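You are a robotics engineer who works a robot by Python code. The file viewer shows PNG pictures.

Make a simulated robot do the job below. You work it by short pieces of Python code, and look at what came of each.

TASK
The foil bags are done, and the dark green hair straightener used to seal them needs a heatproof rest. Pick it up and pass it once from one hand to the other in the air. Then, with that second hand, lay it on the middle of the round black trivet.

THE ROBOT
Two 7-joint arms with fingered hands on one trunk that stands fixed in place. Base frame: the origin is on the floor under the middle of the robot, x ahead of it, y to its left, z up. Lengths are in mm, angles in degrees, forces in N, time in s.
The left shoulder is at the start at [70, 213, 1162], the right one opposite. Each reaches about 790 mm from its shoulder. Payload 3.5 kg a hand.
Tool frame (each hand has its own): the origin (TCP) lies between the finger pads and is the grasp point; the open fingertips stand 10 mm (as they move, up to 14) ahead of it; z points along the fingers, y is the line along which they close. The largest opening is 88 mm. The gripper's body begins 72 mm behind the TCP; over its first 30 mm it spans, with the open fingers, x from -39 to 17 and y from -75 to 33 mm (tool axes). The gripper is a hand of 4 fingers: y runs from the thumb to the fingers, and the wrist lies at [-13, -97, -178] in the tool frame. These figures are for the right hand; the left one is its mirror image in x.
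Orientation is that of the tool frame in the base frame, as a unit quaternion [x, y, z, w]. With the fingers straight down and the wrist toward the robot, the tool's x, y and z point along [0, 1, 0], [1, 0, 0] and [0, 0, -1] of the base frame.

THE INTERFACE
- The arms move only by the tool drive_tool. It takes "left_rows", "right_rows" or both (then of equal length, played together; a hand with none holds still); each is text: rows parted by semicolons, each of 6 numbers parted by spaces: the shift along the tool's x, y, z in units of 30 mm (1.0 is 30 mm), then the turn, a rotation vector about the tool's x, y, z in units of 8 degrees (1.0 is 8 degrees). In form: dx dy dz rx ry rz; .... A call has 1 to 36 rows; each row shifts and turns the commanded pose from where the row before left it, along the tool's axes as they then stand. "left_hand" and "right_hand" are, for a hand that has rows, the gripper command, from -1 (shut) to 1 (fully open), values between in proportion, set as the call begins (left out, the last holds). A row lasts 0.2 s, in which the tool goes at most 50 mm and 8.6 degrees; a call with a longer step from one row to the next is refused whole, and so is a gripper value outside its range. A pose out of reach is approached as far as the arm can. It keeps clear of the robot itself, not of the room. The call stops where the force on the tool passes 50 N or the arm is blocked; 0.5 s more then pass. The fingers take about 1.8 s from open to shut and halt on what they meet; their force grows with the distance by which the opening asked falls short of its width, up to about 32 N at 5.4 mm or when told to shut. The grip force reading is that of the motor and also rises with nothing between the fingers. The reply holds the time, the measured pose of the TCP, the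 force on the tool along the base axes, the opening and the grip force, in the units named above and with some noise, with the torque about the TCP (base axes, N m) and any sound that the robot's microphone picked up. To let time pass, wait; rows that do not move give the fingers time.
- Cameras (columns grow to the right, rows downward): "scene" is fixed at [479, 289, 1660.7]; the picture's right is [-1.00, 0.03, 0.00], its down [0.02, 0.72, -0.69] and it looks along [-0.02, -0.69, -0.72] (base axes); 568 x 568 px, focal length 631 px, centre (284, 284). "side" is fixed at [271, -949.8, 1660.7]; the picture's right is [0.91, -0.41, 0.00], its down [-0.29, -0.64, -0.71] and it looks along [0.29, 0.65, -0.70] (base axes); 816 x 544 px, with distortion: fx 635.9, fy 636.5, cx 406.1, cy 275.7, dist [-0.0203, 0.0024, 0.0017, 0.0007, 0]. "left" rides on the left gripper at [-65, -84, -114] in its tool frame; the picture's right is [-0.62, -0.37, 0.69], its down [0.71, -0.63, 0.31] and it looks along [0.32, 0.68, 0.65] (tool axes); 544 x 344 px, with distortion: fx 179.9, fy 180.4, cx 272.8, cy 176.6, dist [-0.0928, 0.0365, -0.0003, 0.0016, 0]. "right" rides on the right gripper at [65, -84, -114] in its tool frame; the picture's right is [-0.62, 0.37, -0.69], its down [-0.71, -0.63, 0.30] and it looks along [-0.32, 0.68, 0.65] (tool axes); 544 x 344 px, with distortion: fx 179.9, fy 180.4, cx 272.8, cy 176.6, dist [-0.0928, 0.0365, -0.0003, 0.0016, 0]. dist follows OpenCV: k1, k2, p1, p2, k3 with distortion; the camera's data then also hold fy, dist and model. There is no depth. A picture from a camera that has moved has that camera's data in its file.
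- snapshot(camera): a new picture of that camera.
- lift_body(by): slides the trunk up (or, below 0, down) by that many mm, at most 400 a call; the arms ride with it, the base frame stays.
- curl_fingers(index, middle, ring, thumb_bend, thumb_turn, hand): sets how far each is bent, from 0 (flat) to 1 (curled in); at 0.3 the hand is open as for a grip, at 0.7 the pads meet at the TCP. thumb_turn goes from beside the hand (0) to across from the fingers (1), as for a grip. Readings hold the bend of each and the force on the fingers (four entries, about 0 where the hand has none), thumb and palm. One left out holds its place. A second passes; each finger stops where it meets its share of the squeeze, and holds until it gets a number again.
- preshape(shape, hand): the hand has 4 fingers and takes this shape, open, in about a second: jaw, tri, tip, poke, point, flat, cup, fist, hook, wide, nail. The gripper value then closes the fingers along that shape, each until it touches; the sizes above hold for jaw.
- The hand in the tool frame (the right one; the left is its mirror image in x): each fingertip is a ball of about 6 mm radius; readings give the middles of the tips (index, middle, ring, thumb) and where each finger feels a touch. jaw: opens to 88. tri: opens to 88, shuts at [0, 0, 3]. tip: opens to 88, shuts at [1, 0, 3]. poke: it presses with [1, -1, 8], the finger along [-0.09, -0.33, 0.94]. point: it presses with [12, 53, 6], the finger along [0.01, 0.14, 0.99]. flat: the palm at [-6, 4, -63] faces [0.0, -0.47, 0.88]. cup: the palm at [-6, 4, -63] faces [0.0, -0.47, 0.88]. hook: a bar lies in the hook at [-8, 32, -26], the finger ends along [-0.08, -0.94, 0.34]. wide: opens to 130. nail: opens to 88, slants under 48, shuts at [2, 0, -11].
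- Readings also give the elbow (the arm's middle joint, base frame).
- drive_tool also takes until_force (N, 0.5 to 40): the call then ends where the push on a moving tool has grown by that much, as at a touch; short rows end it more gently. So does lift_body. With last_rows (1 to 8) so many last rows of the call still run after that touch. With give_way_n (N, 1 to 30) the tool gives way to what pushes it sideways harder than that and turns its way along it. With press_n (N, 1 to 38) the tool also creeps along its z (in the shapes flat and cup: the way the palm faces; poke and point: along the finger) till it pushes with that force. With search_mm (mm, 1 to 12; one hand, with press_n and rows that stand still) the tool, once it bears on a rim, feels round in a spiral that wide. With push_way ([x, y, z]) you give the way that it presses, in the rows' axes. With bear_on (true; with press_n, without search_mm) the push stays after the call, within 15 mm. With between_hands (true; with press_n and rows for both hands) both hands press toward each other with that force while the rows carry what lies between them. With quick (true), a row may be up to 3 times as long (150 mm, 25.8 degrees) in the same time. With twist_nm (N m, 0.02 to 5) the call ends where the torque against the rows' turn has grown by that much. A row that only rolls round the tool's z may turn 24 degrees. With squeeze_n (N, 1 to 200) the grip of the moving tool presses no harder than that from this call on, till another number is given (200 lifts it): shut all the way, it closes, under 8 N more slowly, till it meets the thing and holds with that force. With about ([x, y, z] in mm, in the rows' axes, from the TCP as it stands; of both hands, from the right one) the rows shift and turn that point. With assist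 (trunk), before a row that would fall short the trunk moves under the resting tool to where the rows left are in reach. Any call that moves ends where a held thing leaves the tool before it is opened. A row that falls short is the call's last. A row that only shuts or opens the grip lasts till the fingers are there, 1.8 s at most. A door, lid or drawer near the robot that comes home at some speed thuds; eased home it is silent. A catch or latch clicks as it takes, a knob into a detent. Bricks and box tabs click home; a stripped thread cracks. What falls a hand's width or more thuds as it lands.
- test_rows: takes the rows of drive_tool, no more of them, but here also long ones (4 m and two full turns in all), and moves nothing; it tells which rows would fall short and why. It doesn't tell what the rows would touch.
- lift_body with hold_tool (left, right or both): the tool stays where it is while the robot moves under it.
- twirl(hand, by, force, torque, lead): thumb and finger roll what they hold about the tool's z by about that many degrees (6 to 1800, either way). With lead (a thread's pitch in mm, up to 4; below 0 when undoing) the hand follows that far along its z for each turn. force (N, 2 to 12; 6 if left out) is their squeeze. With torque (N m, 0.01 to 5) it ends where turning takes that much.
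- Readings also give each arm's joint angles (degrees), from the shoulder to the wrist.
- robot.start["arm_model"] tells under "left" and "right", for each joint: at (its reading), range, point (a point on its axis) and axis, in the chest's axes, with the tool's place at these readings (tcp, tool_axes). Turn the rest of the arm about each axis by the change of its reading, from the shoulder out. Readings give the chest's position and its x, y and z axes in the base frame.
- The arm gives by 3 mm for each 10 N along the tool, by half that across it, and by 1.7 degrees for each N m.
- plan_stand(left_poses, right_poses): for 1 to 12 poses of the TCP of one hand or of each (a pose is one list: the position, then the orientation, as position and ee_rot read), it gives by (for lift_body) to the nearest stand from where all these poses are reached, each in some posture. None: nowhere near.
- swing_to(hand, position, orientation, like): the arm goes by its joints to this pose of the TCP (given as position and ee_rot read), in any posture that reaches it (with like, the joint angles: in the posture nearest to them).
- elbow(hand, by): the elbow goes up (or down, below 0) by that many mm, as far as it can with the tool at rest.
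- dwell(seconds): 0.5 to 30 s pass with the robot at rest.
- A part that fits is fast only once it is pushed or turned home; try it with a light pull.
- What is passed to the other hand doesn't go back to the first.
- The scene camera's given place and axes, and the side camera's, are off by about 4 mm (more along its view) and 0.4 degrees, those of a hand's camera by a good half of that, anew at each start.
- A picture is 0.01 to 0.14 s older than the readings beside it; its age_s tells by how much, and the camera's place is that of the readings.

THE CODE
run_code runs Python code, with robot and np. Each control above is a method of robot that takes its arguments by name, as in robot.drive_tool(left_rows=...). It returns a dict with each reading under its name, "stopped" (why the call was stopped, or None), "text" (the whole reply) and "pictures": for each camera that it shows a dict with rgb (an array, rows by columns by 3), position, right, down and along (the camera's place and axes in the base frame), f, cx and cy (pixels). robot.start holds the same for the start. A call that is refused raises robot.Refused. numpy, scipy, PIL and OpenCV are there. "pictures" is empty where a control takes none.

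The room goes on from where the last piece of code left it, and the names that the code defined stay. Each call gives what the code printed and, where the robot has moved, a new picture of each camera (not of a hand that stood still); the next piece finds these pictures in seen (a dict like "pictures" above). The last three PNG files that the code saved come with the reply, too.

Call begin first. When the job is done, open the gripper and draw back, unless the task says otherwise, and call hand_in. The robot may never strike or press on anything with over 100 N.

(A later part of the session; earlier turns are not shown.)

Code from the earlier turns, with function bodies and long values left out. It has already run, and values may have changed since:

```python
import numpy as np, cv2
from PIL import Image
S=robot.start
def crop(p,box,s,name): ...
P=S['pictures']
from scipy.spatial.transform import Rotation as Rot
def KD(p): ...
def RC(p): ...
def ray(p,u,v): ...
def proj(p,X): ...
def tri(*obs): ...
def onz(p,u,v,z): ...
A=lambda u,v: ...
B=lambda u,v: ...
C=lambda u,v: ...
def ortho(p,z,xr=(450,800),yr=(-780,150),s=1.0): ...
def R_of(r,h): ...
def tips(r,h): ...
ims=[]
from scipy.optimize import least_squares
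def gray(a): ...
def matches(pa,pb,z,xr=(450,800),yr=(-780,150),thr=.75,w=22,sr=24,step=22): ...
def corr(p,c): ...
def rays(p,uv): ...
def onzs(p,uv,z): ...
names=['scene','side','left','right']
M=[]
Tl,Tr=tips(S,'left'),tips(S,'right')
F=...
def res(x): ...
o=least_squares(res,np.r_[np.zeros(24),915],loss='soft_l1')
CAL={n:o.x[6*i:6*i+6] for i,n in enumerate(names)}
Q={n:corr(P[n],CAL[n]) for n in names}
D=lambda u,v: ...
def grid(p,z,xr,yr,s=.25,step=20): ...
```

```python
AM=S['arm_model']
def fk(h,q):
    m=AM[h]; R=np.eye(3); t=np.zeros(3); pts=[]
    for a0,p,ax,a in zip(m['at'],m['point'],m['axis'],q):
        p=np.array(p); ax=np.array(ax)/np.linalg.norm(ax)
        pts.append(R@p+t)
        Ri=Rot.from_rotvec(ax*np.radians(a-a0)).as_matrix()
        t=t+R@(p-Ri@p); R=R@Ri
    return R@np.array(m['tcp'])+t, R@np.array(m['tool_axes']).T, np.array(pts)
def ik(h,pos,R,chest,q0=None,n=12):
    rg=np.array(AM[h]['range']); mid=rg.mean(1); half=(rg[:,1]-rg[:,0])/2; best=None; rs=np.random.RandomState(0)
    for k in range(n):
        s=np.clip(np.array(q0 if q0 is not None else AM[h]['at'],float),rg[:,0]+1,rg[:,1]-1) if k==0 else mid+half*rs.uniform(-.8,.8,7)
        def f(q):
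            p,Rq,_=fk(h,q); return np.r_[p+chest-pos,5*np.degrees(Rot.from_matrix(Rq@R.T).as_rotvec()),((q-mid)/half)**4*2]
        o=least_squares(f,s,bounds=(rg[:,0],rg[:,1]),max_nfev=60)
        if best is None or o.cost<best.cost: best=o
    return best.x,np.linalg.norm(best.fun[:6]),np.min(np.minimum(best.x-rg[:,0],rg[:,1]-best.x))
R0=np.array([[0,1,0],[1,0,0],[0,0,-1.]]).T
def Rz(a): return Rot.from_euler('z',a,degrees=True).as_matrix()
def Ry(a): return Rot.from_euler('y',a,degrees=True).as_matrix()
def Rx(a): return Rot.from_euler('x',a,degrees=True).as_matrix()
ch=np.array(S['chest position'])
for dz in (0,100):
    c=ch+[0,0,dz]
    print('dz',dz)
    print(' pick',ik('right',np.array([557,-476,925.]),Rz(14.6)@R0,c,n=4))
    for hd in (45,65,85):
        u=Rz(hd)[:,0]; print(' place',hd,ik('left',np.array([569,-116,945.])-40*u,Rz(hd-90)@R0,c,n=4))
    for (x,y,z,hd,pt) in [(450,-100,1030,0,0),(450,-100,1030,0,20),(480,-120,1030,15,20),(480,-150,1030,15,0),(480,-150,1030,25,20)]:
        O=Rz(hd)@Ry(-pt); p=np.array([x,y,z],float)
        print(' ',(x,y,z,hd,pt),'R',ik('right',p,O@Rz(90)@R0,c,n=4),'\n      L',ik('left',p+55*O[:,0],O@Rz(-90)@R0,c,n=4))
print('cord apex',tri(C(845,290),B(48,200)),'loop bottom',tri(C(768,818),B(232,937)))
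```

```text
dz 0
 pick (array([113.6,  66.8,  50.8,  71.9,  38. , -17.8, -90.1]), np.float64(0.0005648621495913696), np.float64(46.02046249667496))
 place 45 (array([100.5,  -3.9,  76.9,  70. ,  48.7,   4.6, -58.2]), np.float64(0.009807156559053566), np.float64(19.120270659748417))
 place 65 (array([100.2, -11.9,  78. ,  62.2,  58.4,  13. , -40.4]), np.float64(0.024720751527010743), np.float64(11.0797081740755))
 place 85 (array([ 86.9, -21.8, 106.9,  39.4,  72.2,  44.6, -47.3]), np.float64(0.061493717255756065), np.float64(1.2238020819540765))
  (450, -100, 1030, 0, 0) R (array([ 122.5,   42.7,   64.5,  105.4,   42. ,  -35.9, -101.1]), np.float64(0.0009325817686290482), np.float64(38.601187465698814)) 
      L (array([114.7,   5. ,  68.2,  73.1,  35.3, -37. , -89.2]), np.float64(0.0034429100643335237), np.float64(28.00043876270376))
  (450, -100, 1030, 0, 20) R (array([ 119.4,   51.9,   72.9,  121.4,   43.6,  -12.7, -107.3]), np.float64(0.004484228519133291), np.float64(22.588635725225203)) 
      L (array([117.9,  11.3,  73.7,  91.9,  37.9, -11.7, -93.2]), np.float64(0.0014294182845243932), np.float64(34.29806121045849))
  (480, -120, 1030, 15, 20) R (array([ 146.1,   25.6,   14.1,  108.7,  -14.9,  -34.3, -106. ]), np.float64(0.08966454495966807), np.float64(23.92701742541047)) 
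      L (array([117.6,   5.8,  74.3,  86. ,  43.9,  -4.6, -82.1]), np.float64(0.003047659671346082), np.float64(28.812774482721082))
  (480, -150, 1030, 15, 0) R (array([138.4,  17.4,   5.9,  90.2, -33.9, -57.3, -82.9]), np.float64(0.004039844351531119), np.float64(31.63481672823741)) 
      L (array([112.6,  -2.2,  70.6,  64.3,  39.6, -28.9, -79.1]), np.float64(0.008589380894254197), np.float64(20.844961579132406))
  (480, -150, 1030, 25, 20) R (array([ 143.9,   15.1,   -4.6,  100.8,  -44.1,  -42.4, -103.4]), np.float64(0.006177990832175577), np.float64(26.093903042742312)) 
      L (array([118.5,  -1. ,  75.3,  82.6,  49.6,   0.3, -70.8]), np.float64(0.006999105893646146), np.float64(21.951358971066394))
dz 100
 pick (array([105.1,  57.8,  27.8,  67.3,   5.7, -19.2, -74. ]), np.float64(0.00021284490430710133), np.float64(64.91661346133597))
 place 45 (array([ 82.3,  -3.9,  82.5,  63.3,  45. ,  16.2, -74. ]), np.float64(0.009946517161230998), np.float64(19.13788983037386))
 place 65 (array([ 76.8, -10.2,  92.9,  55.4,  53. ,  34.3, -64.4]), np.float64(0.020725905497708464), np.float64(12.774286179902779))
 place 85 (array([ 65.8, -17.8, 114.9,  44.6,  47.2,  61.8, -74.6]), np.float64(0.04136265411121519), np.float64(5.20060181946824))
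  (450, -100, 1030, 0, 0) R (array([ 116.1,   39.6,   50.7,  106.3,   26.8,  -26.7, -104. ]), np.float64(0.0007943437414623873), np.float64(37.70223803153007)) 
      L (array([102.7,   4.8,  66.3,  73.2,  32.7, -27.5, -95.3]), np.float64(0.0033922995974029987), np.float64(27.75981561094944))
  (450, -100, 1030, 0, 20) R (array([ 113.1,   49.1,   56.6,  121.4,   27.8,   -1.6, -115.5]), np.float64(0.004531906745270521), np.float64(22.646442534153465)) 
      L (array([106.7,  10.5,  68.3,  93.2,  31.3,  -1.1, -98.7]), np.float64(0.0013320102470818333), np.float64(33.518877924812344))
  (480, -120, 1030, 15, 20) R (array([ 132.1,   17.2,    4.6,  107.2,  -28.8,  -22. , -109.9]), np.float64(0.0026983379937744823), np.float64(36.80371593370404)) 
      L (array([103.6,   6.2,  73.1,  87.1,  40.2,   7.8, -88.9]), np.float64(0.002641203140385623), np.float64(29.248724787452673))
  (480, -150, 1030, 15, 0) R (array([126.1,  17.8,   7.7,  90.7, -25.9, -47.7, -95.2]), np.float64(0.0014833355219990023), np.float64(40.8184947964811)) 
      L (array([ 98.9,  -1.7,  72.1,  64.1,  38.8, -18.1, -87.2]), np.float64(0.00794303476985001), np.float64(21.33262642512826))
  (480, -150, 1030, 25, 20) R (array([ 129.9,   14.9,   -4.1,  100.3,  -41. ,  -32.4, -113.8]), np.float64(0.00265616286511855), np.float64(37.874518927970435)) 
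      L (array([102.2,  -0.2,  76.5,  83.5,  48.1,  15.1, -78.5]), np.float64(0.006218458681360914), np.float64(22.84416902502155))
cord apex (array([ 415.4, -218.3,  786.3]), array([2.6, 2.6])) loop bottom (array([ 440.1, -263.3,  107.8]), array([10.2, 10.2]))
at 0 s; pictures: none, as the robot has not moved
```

```python
last=S
def mkrows(p0,Ra,p1,Rb,n,ease=True):
    rv=Rot.from_matrix(Ra.T@Rb).as_rotvec(); rows=[]; pp,Rp=np.array(p0,float),Ra
    for k in range(1,n+1):
        t=k/n
        if ease and n>3: t=.5*t+.5*(.5-.5*np.cos(np.pi*t))
        p=p0+(p1-p0)*t; R=Ra@Rot.from_rotvec(rv*t).as_matrix()
        rows.append(np.r_[Rp.T@(p-pp)/30,np.degrees(Rot.from_matrix(Rp.T@R).as_rotvec())/8]); pp,Rp=p,R
    return rows
def txt(rows): return '; '.join(' '.join('%.4f'%a for a in r) for r in rows)
def pose(h): return np.array(last[h+'_position'],float),R_of(last,h)
def show(r,hs=('left','right'),full=False):
    print('t',r['time'],'stopped',r['stopped'],[l for l in r['text'].split('\n') if not l.startswith(('left_','right_','time','chest','trunk'))])
    for h in hs:
        print(h,r[h+'_position'],'ypr',Rot.from_matrix(R_of(r,h)@R0.T).as_euler('ZYX',degrees=True),'F',r[h+'_wrist_force'],'M',r[h+'_moment'],'open',r[h+'_opening'],'grip',r[h+'_grip_force'],'q',r[h+'_joint angles'])
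        if full: print('   ',{k:v for k,v in r.items() if k.startswith(h+'_') and any(w in k for w in('finger','bend','touch','elbow'))})
def plan(tg,v=25,w=5,n=None):
    ns=[1]
    for h,(p,R) in tg.items():
        p0,Ra=pose(h); ns+=[np.linalg.norm(np.array(p)-p0)/v,np.degrees(Rot.from_matrix(Ra.T@R).magnitude())/w]
    n=n or int(np.ceil(max(ns)))
    return {h+'_rows':txt(mkrows(*pose(h),np.array(p,float),R,n)) for h,(p,R) in tg.items()}
def go(tg,v=25,w=5,n=None,full=False,**kw):
    global last
    last=robot.drive_tool(**plan(tg,v,w,n),**kw); show(last,tuple(tg),full); return last
def still(h,n=3,full=True,**kw):
    global last
    last=robot.drive_tool(**{h+'_rows':txt([np.zeros(6)]*n)},**kw); show(last,(h,),full); return last
def snap(k): 
    r=robot.snapshot(k); return corr(r['pictures'][k],CAL[k])
last=robot.lift_body(80); show(last)
O0=np.array([541.8,-418.3,910.]); U0=Rz(-75.5)[:,0]; RG=Rz(14.5)@R0
tg={'right':(O0+60*U0+[0,0,150],RG),'left':((400,170,1150),Rz(-40)@R0)}
print(robot.test_rows(**plan(tg))['text'])
```

```text
Traceback (most recent call last):
  File "code7", line 32, in <module>
    last=robot.lift_body(80); show(last)
TypeError: Robot.__getattr__.<locals>.call() takes 0 positional arguments but 1 was given
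at 0 s; pictures: none, as the robot has not moved
```

```python
def snap(k): 
    r=robot.snapshot(camera=k); return corr(r['pictures'][k],CAL[k])
last=robot.lift_body(by=80); show(last)
O0=np.array([541.8,-418.3,910.]); U0=Rz(-75.5)[:,0]; RG=Rz(14.5)@R0
tg={'right':(O0+60*U0+[0,0,150],RG),'left':((400,170,1150),Rz(-40)@R0)}
print(robot.test_rows(**plan(tg))['text'])
```

```text
t 1.5 stopped None []
left [465.4, -64.5, 1265.6] ypr [0.  0.2 0.2] F [-0.1, 0.5, -0.3] M [0.01, 0.01, 0.0] open 87.6 grip 0.1 q [153.9, -6.0, 65.5, 86.7, 64.0, -28.2, 3.4]
right [351.2, -433.4, 1245.5] ypr [0.  0.2 0. ] F [-0.1, 0.7, 0.3] M [0.01, -0.01, 0.0] open 87.6 grip 0.1 q [161.1, -4.7, -80.0, 116.2, -67.8, -27.3, -23.8]
every row is in reach
left fingertips at the last pose, as now bent (base frame): [[433.0, 136.0, 1149.0], [442.0, 146.0, 1148.0], [451.0, 157.0, 1151.0], [360.0, 204.0, 1150.0]]
right fingertips at the last pose, as now bent (base frame): [[601.0, -458.0, 1059.0], [605.0, -471.0, 1058.0], [609.0, -485.0, 1061.0], [506.0, -487.0, 1060.0]]
at 2 s; pictures: scene, right, left, side
```

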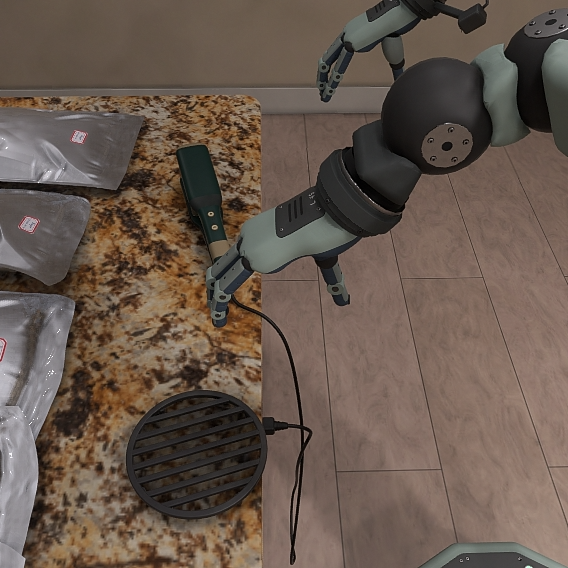

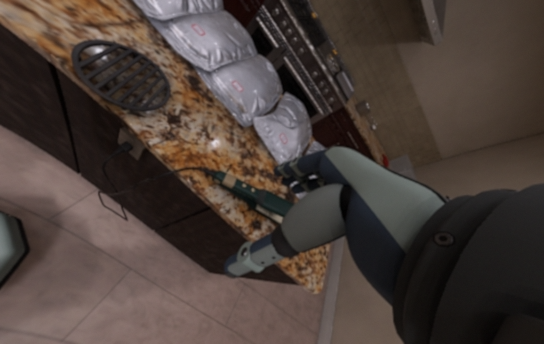

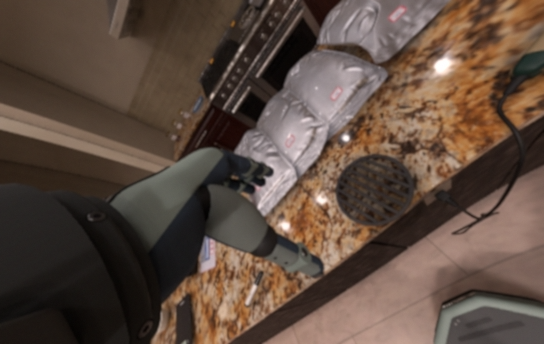

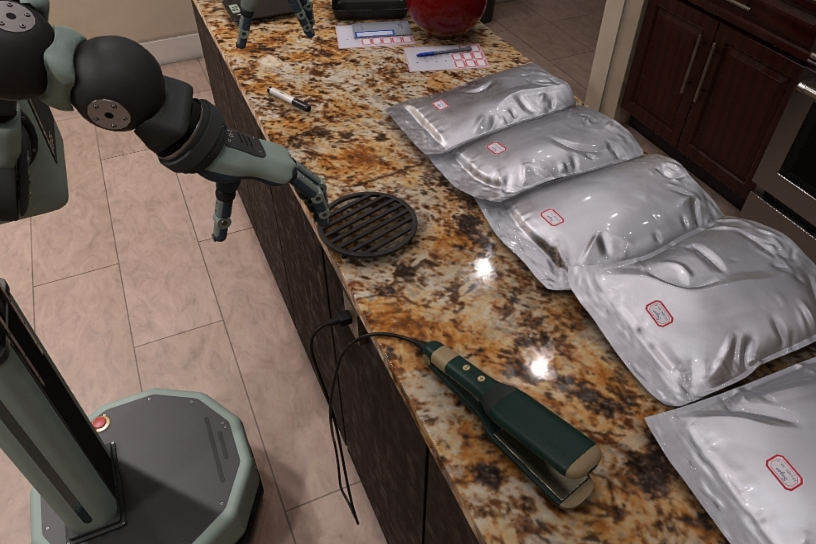

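```python
P1={k:corr(v,CAL[k]) for k,v in seen.items()}
go(tg,full=True);
```

```text
t 5.1 stopped None ["left joints allow a turn about the tool's z of: [160.0, -250.0]", "right joints allow a turn about the tool's z of: [160.0, -20.0]"]
right [554.2, -473.4, 1060.3] ypr [14.5 -0.1 -0.2] F [0.0, -0.4, 0.1] M [-0.02, 0.02, 0.01] open 87.6 grip 0.0 q [125.3, 22.8, -46.5, 70.8, -57.1, -12.9, -18.4]
    {'right_bend': [0.3, 0.3, 0.3, 0.3, 0.97], 'right_finger forces': [0.0, 0.0, 0.0, 0.0, 0.0, 0.1], 'right_fingertips': [[5.0, 48.0, 1.8], [-8.9, 49.5, 3.1], [-22.6, 49.5, 0.1], [0.3, -50.1, 1.1]], 'right_elbow': [296.5, -348.1, 1376.2]}
left [398.8, 170.9, 1151.4] ypr [-39.8  -0.3  -0.1] F [0.3, 0.0, -0.4] M [0.02, -0.02, -0.01] open 87.6 grip 0.0 q [154.3, 59.2, 50.1, 135.3, 49.3, -11.7, -49.4]
    {'left_bend': [0.3, 0.3, 0.3, 0.3, 0.97], 'left_finger forces': [0.1, 0.0, 0.1, 0.1, 0.0, 0.1], 'left_fingertips': [[-4.9, 49.4, 2.5], [9.3, 50.1, 2.8], [22.7, 50.3, -0.2], [0.3, -49.8, 1.2]], 'left_elbow': [160.8, 456.6, 1388.3]}
at 5 s; pictures: scene, right, left, side
```

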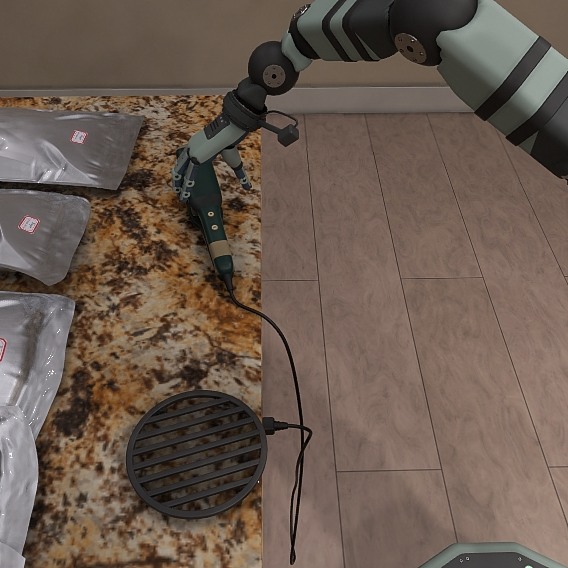

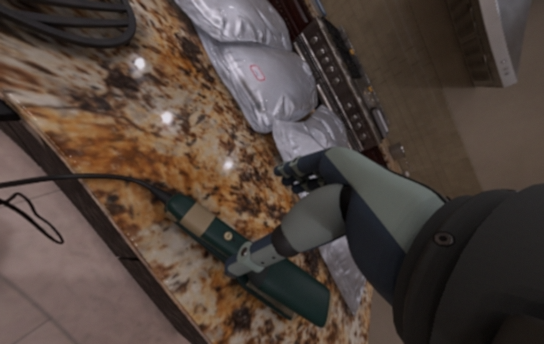

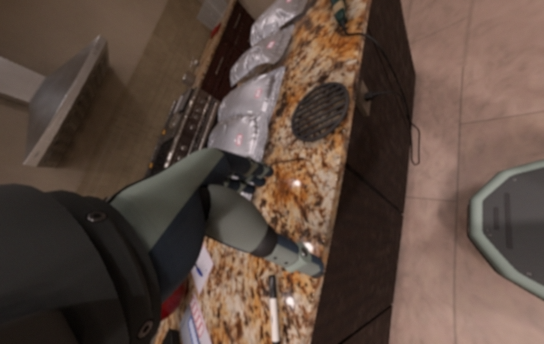

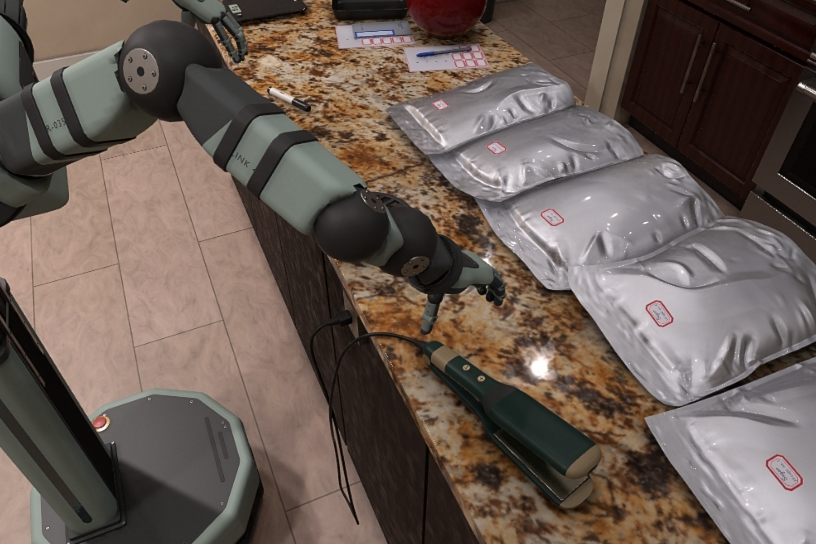

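```python
P2={k:corr(v,CAL[k]) for k,v in seen.items()}
go({'right':((440,-500,1040),RG)},right_hand=-0.2)
go({'right':((440,-500,955),RG)},full=True)
P3={k:snap(k) for k in ['right','scene','side']}
crop(P3['right'],(140,60,380,260),5,'a.png')
q=proj(P3['scene'],pose('right')[0])[0].astype(int)
crop(P3['scene'],(q[0]-60,q[1]-100,q[0]+80,q[1]+40),6,'b.png')
```

```text
t 6.6 stopped None ["right joints allow a turn about the tool's z of: [300.0, -50.0]"]
right [441.0, -500.0, 1040.9] ypr [14.5 -0.1  0.1] F [0.3, -0.9, -0.3] M [0.02, 0.02, 0.03] open 36.9 grip 1.3 q [130.3, 24.8, -60.3, 92.2, -66.2, -6.4, -37.9]
t 7.9 stopped None ["right joints allow a turn about the tool's z of: [300.0, -50.0]"]
right [439.6, -500.8, 953.9] ypr [14.5  0.1  0.1] F [-0.1, 0.6, 0.2] M [-0.01, 0.04, -0.02] open 34.9 grip 0.1 q [118.8, 30.9, -51.0, 88.7, -62.2, 1.2, -42.3]
    {'right_bend': [0.54, 0.54, 0.54, 0.53, 1.0], 'right_finger forces': [0.0, 0.1, 0.0, 0.1, 0.0, 0.1], 'right_fingertips': [[5.4, 23.0, 2.6], [-8.7, 22.9, 3.7], [-23.0, 24.6, 0.7], [-0.6, -25.0, 2.3]], 'right_elbow': [293.6, -383.4, 1342.6]}
at 8 s; pictures: scene, right, side, a.png, b.png
```

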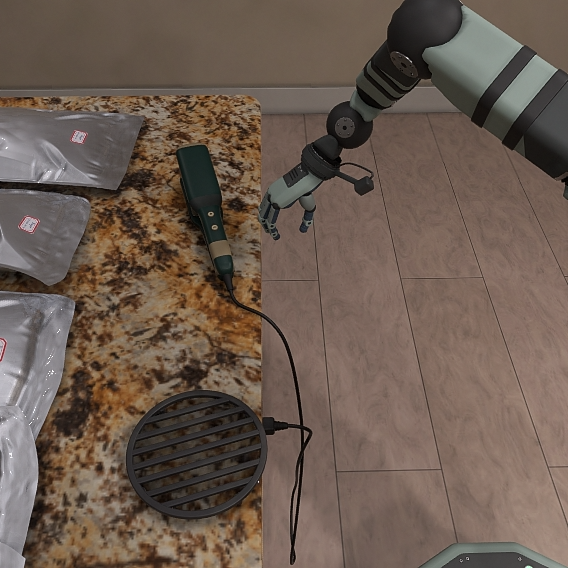

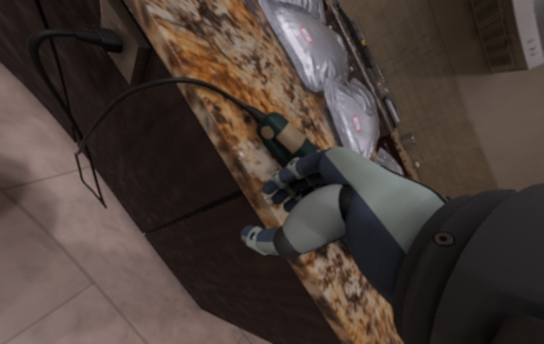

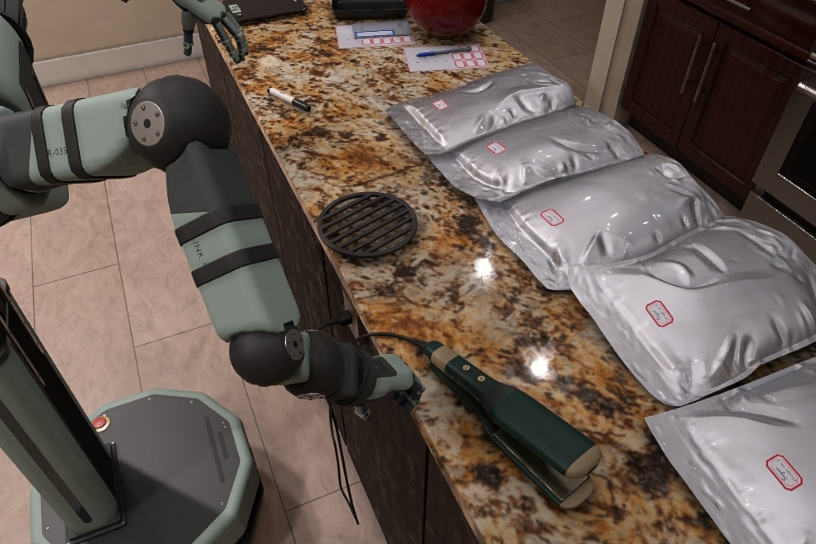

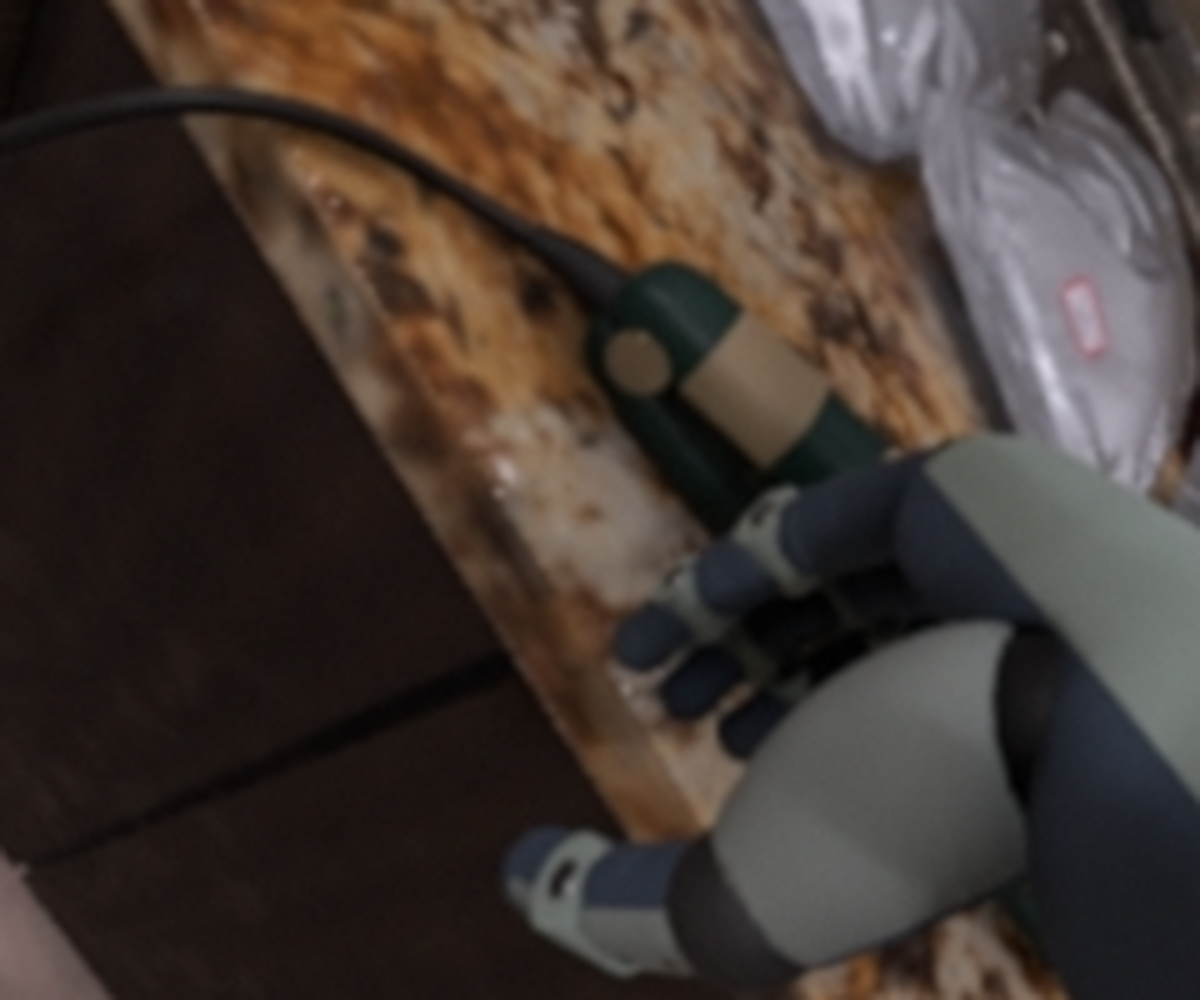

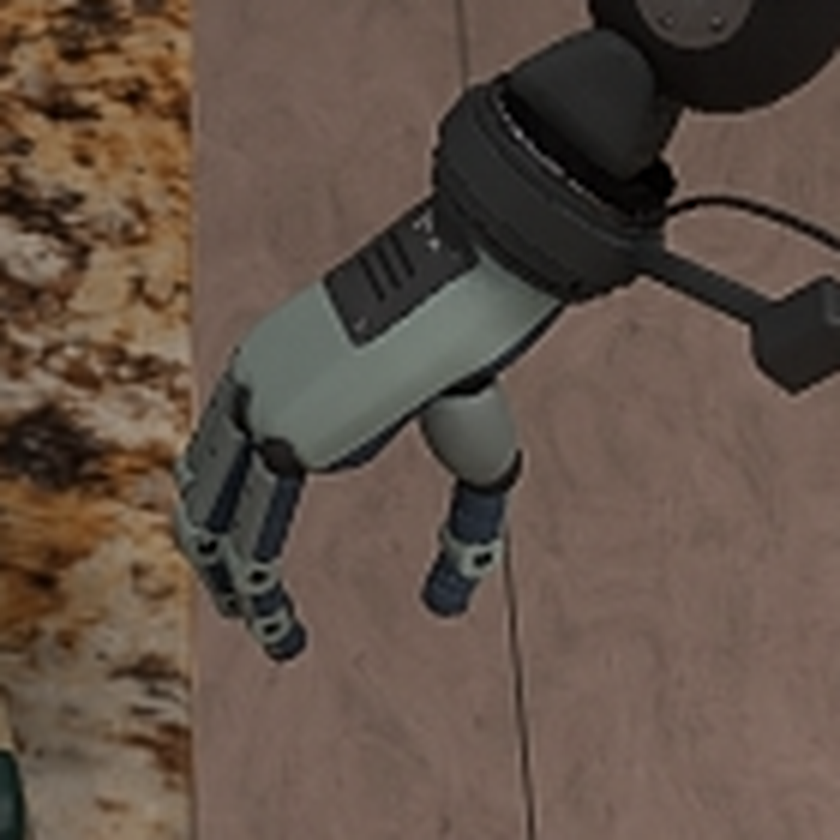

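```python
def planeview(p,o,ea,eb,ar,br,s=.25,step=10,lab=2):
    a=np.arange(ar[0],ar[1],s); b=np.arange(br[1],br[0],-s); Aa,Bb=np.meshgrid(a,b)
    pts=o+Aa.reshape(-1,1)*ea+Bb.reshape(-1,1)*eb
    K,D=KD(p); c=(pts-p['position'])@RC(p).T
    x=c[:,0]/c[:,2];y=c[:,1]/c[:,2];r2=x*x+y*y; k=1+D[0]*r2+D[1]*r2*r2
    u=K[0,0]*(x*k+2*D[2]*x*y+D[3]*(r2+2*x*x))+K[0,2]; v=K[1,1]*(y*k+D[2]*(r2+2*y*y)+2*D[3]*x*y)+K[1,2]; u[c[:,2]<=0]=-1
    im=cv2.remap(p['rgb'],u.reshape(Aa.shape).astype('f4'),v.reshape(Aa.shape).astype('f4'),cv2.INTER_CUBIC)
    im=(255*(im/255.)**.6).astype('u1')
    for t in range(int(np.ceil(br[0]/step))*step,int(br[1]),step):
        i=min(int((br[1]-t)/s),im.shape[0]-1); im[i,::5]=(0,255,255); cv2.putText(im,str(t),(2,i-2),0,.4,(255,255,0),1)
    for t in range(int(np.ceil(ar[0]/step))*step,int(ar[1]),step):
        j=int((t-ar[0])/s); im[::5,j]=(0,255,255)
        if t%(lab*step)==0: cv2.putText(im,str(t),(j+2,12),0,.4,(255,255,0),1)
    return im
EZ=np.array([0,0,1.]); N0=np.cross(EZ,U0)
Image.fromarray(np.vstack([planeview(p,O0-17*N0,U0,EZ,(-20,310),(-15,85)) for p in (Q['side'],P3['right'],P2['right'])])).save('a.png')
Ut=U0*np.cos(np.radians(11.5))+EZ*np.sin(np.radians(11.5))
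Image.fromarray(np.vstack([planeview(p,O0+EZ*24,Ut,N0,(-20,310),(-45,45)) for p in (Q['scene'],P2['right'],Q['side'])])).save('b.png')
print(tri(B(507,280),(P3['right'],140+637/5-.5,60+362/5-.5)))
```

```text
(array([ 533.4, -440.2,  930.5]), array([0.9, 0.9]))
at 8 s; pictures: a.png, b.png
```

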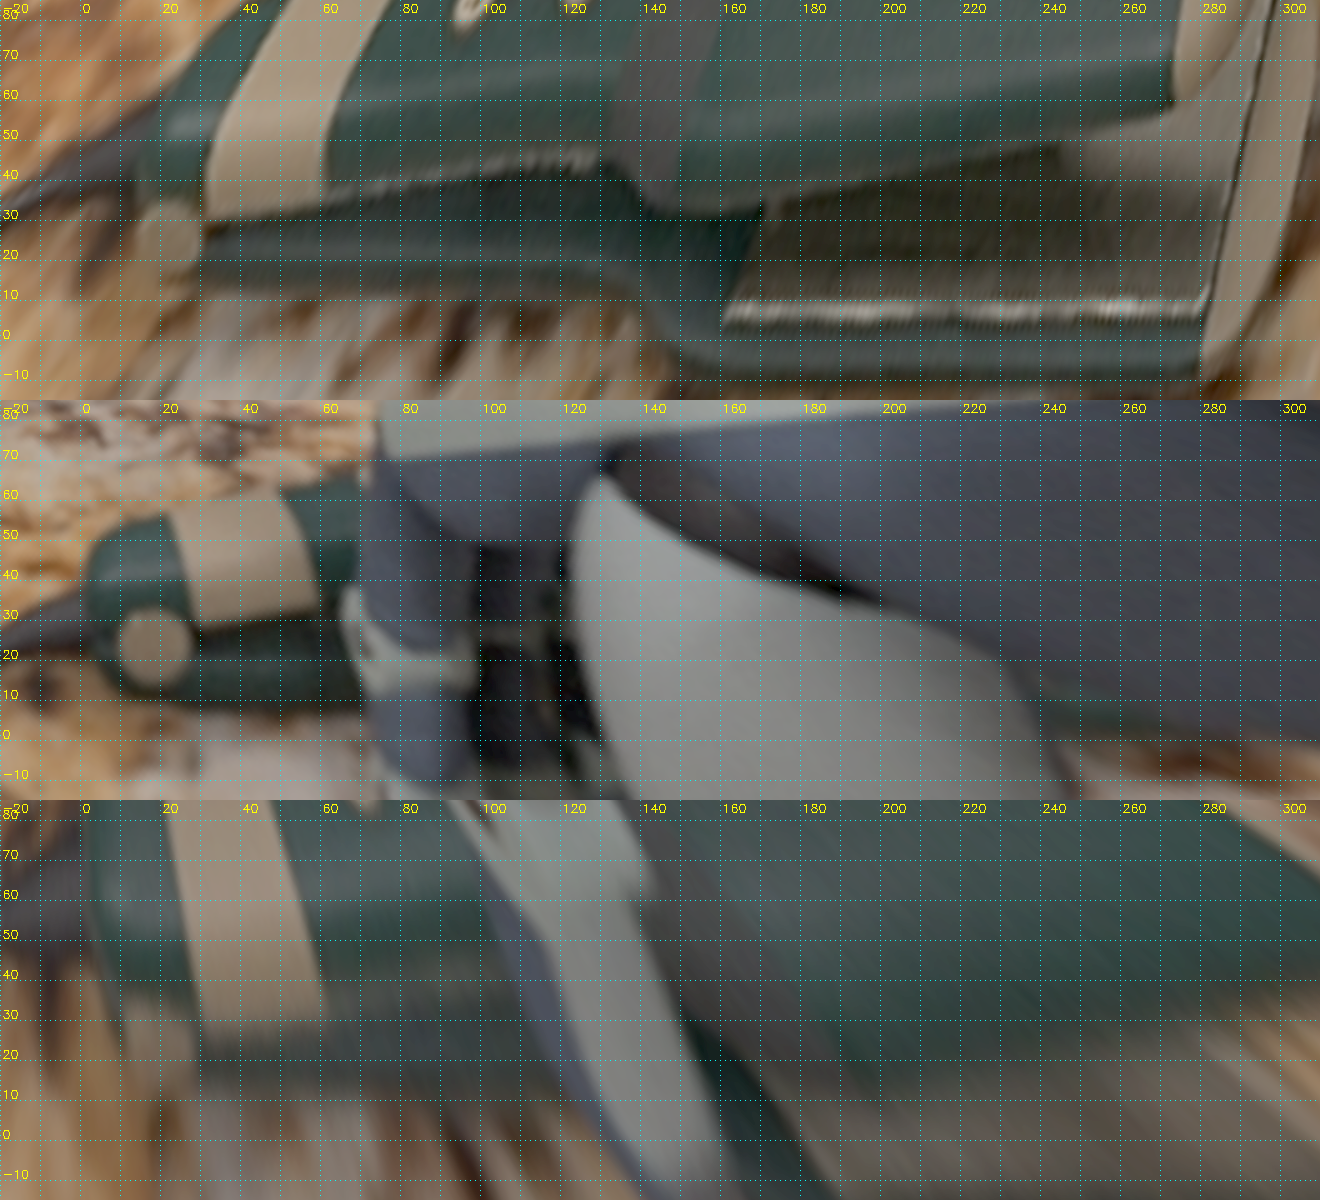

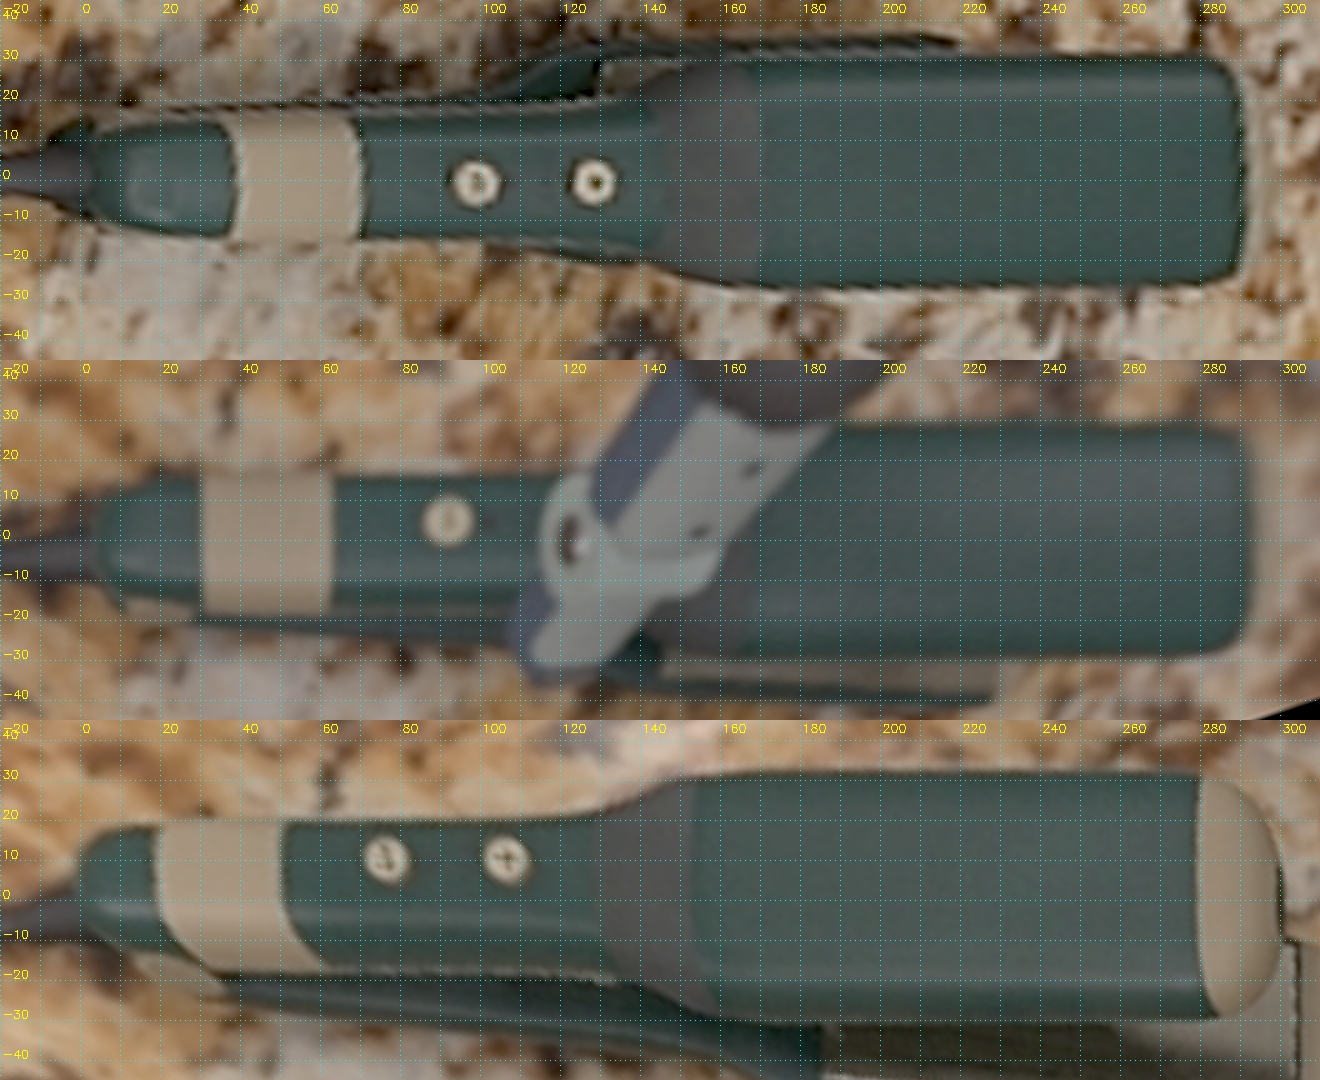

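```python
G=O0+60*U0+0.5*N0
go({'right':((440,-500,1010),RG)},right_hand=0.55)
go({'right':(G+[0,0,100],RG)})
go({'right':(G+[0,0,45],RG)},v=12,until_force=4)
go({'right':(G+[0,0,20],RG)},v=5,until_force=4,full=True)
print(G)
def look(h='right',s=6,w=70):
    global PP
    PP={k:snap(k) for k in ['scene','side',h]}
    ims=[]
    for k in ('scene','side'):
        q=proj(PP[k],pose(h)[0])[0].astype(int)
        ims.append(np.array(Image.fromarray(PP[k]['rgb']).crop((q[0]-w,q[1]-w,q[0]+w,q[1]+w)).resize((700,700),Image.LANCZOS)))
    Image.fromarray((255*(np.hstack(ims)/255.)**.75).astype('u1')).save('a.png')
    b=(170,110,390,320) if h=='right' else (154,110,374,320)
    Image.fromarray((255*(np.array(Image.fromarray(PP[h]['rgb']).crop(b).resize((880,840),Image.LANCZOS))/255.)**.7).astype('u1')).save('b.png')
look()
```

```text
t 8.9 stopped None ["right joints allow a turn about the tool's z of: [300.0, -50.0]"]
right [439.6, -499.9, 1011.6] ypr [14.5  0.1  0.1] F [0.0, -0.3, 0.0] M [-0.01, 0.02, 0.0] open 67.8 grip 0.1 q [127.0, 26.9, -57.2, 92.2, -64.3, -3.7, -40.2]
t 10.4 stopped None ["right joints allow a turn about the tool's z of: [150.0, -20.0]"]
right [557.8, -477.1, 1009.6] ypr [14.5  0.3 -0. ] F [-0.3, -0.2, -0.6] M [-0.01, 0.02, 0.01] open 68.4 grip 0.2 q [118.5, 25.4, -42.2, 68.6, -54.2, -9.7, -20.7]
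t 12.9 stopped None ["right joints allow a turn about the tool's z of: [150.0, -20.0]"]
right [558.3, -475.5, 955.3] ypr [14.5 -0.2 -0.1] F [0.2, 0.1, 0.0] M [-0.01, -0.02, 0.02] open 68.4 grip 0.0 q [110.7, 27.4, -37.9, 65.9, -52.2, -5.0, -22.5]
t 14.6 stopped None ["right joints allow a turn about the tool's z of: [140.0, -20.0]"]
right [556.6, -477.0, 929.2] ypr [14.5 -0.2 -0. ] F [0.0, -0.7, -0.2] M [0.01, 0.0, 0.01] open 68.4 grip 0.0 q [106.6, 28.7, -35.6, 63.3, -51.3, -3.7, -22.7]
    {'right_bend': [0.39, 0.39, 0.39, 0.4, 0.99], 'right_finger forces': [0.0, 0.1, 0.0, 0.0, 0.0, 0.0], 'right_fingertips': [[4.6, 40.1, 4.5], [-9.2, 39.7, 4.8], [-22.4, 40.3, -0.3], [0.4, -41.0, 2.2]], 'right_elbow': [315.3, -369.1, 1290.6]}
[ 557.3 -476.3  910. ]
at 15 s; pictures: scene, right, side, a.png, b.png
```

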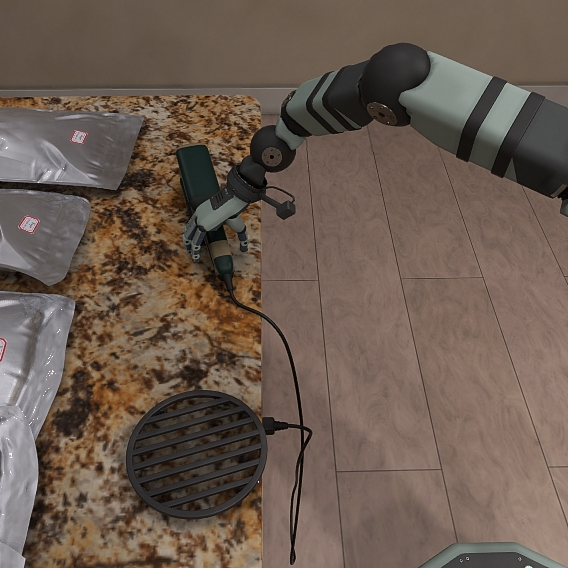

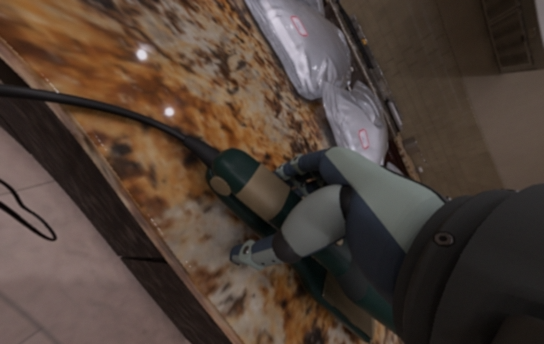

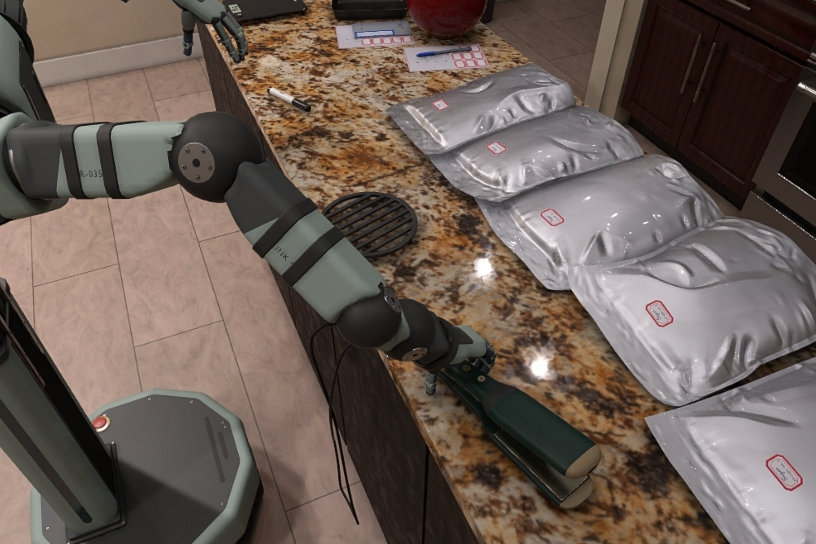

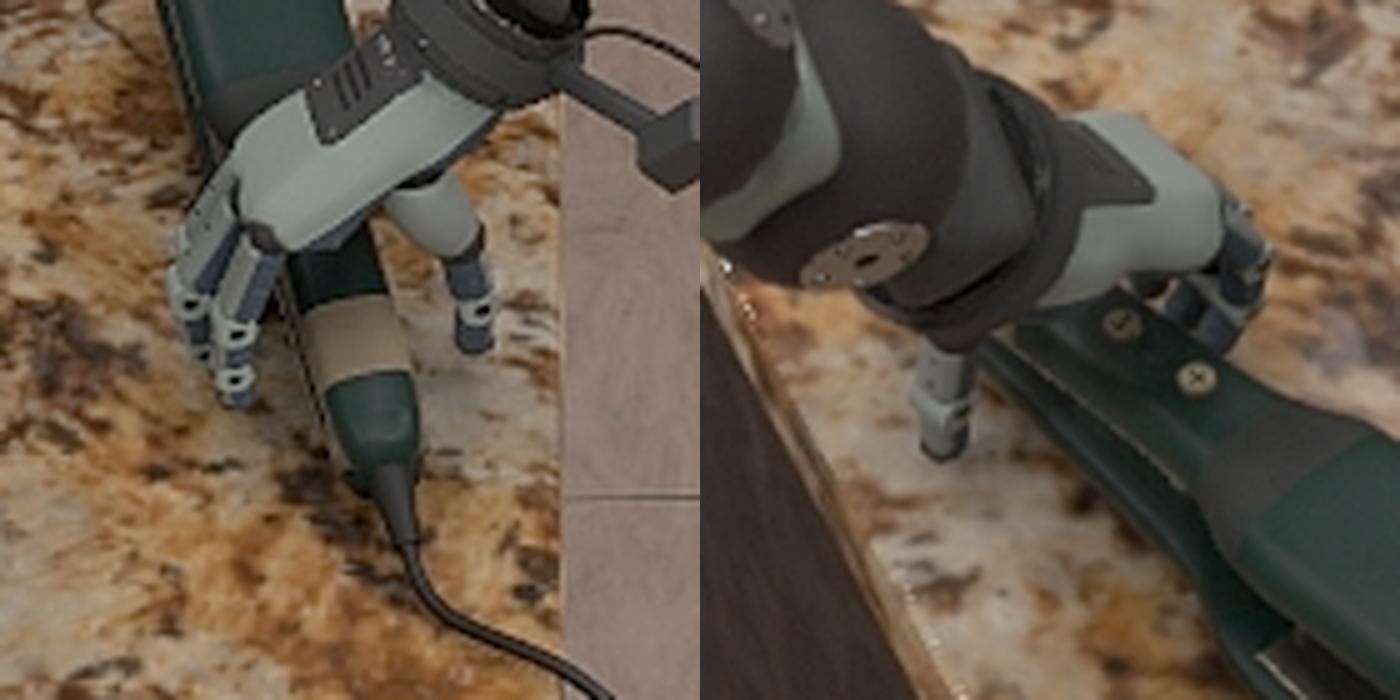

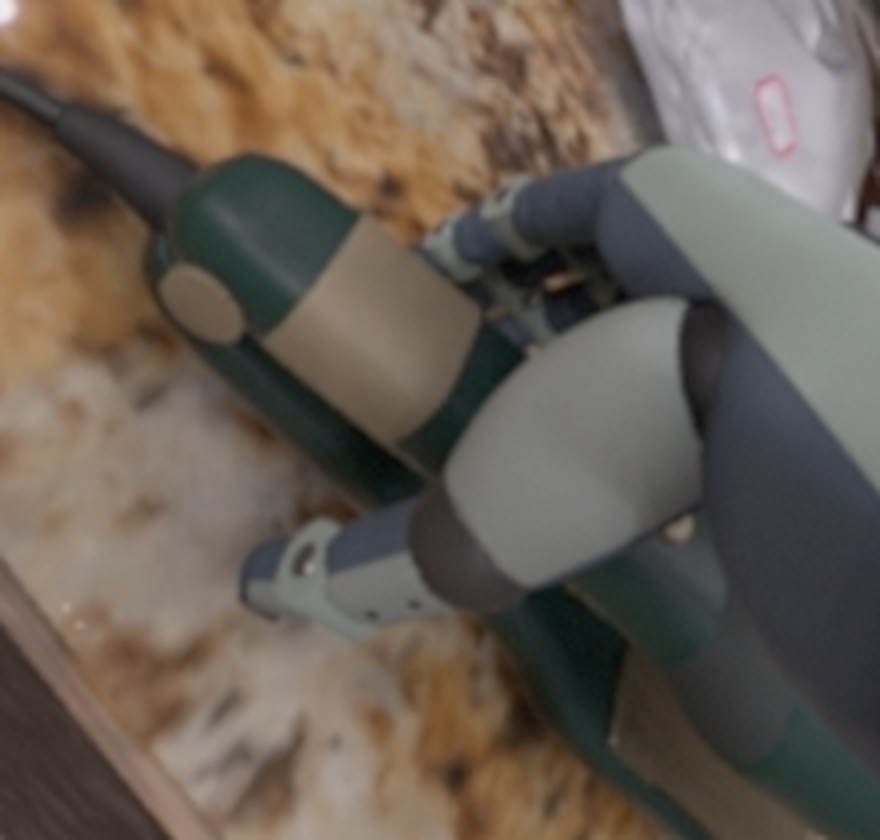

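```python
go({'right':(G+[0,0,14],RG)},v=2,until_force=3)
last=robot.dwell(seconds=1); show(last,('right',)); F0=np.array(last['right_wrist_force']);M0=np.array(last['right_moment'])
still('right',8,right_hand=-1,squeeze_n=8)
still('right',4,right_hand=-1,squeeze_n=200)
look()
```

```text
t 15.6 stopped None ["right joints allow a turn about the tool's z of: [140.0, -20.0]"]
right [557.5, -476.0, 924.2] ypr [14.5 -0.2 -0. ] F [0.2, -0.4, 0.6] M [0.0, 0.0, 0.0] open 68.4 grip 0.0 q [105.6, 28.7, -34.9, 62.8, -51.0, -3.3, -22.7]
t 16.6 stopped None []
right [557.5, -476.2, 924.5] ypr [14.5 -0.2 -0. ] F [0.0, -0.4, 0.1] M [-0.01, -0.01, 0.0] open 68.4 grip 0.2 q [105.7, 28.7, -35.0, 62.8, -51.0, -3.3, -22.7]
t 19.8 stopped None ["right joints allow a turn about the tool's z of: [140.0, -20.0]"]
right [557.5, -476.0, 924.3] ypr [14.6 -0.2 -0.1] F [-0.4, 0.8, 0.7] M [-0.05, 0.01, 0.01] open 27.7 grip 7.7 q [105.6, 28.7, -35.0, 62.8, -51.0, -3.3, -22.7]
    {'right_bend': [0.6, 0.59, 0.58, 0.55, 1.0], 'right_finger forces': [3.8, 3.4, 1.3, 0.1, 8.2, 0.1], 'right_fingertips': [[4.7, 17.4, 2.8], [-9.5, 18.3, 3.6], [-22.9, 20.1, 0.1], [0.5, -22.5, 1.5]], 'right_touch': [[5.5, 13.7, 3.3], [-8.7, 14.2, 3.0], [-23.6, 15.3, 0.0], [-0.1, -18.1, 1.6]], 'right_elbow': [320.7, -368.5, 1284.1]}
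t 21.3 stopped None ["right joints allow a turn about the tool's z of: [140.0, -20.0]"]
right [558.2, -475.8, 924.9] ypr [14.4  0.4  0.3] F [0.3, 0.9, 0.7] M [0.03, 0.02, 0.18] open 20.9 grip 32.1 q [105.6, 28.8, -34.9, 62.2, -51.0, -4.3, -22.1]
    {'right_bend': [0.6, 0.6, 0.59, 0.57, 1.0], 'right_finger forces': [17.7, 10.2, 4.2, 0.1, 31.1, 0.0], 'right_fingertips': [[0.5, 16.9, 3.3], [-9.9, 17.0, 3.5], [-22.6, 18.2, 0.0], [-0.1, -21.2, 2.9]], 'right_touch': [[0.7, 14.4, 3.1], [-8.8, 12.6, 2.9], [-23.0, 15.3, -0.3], [-0.7, -19.1, 1.5]], 'right_elbow': [320.7, -368.5, 1284.1]}
at 21 s; pictures: scene, right, side, a.png, b.png
```

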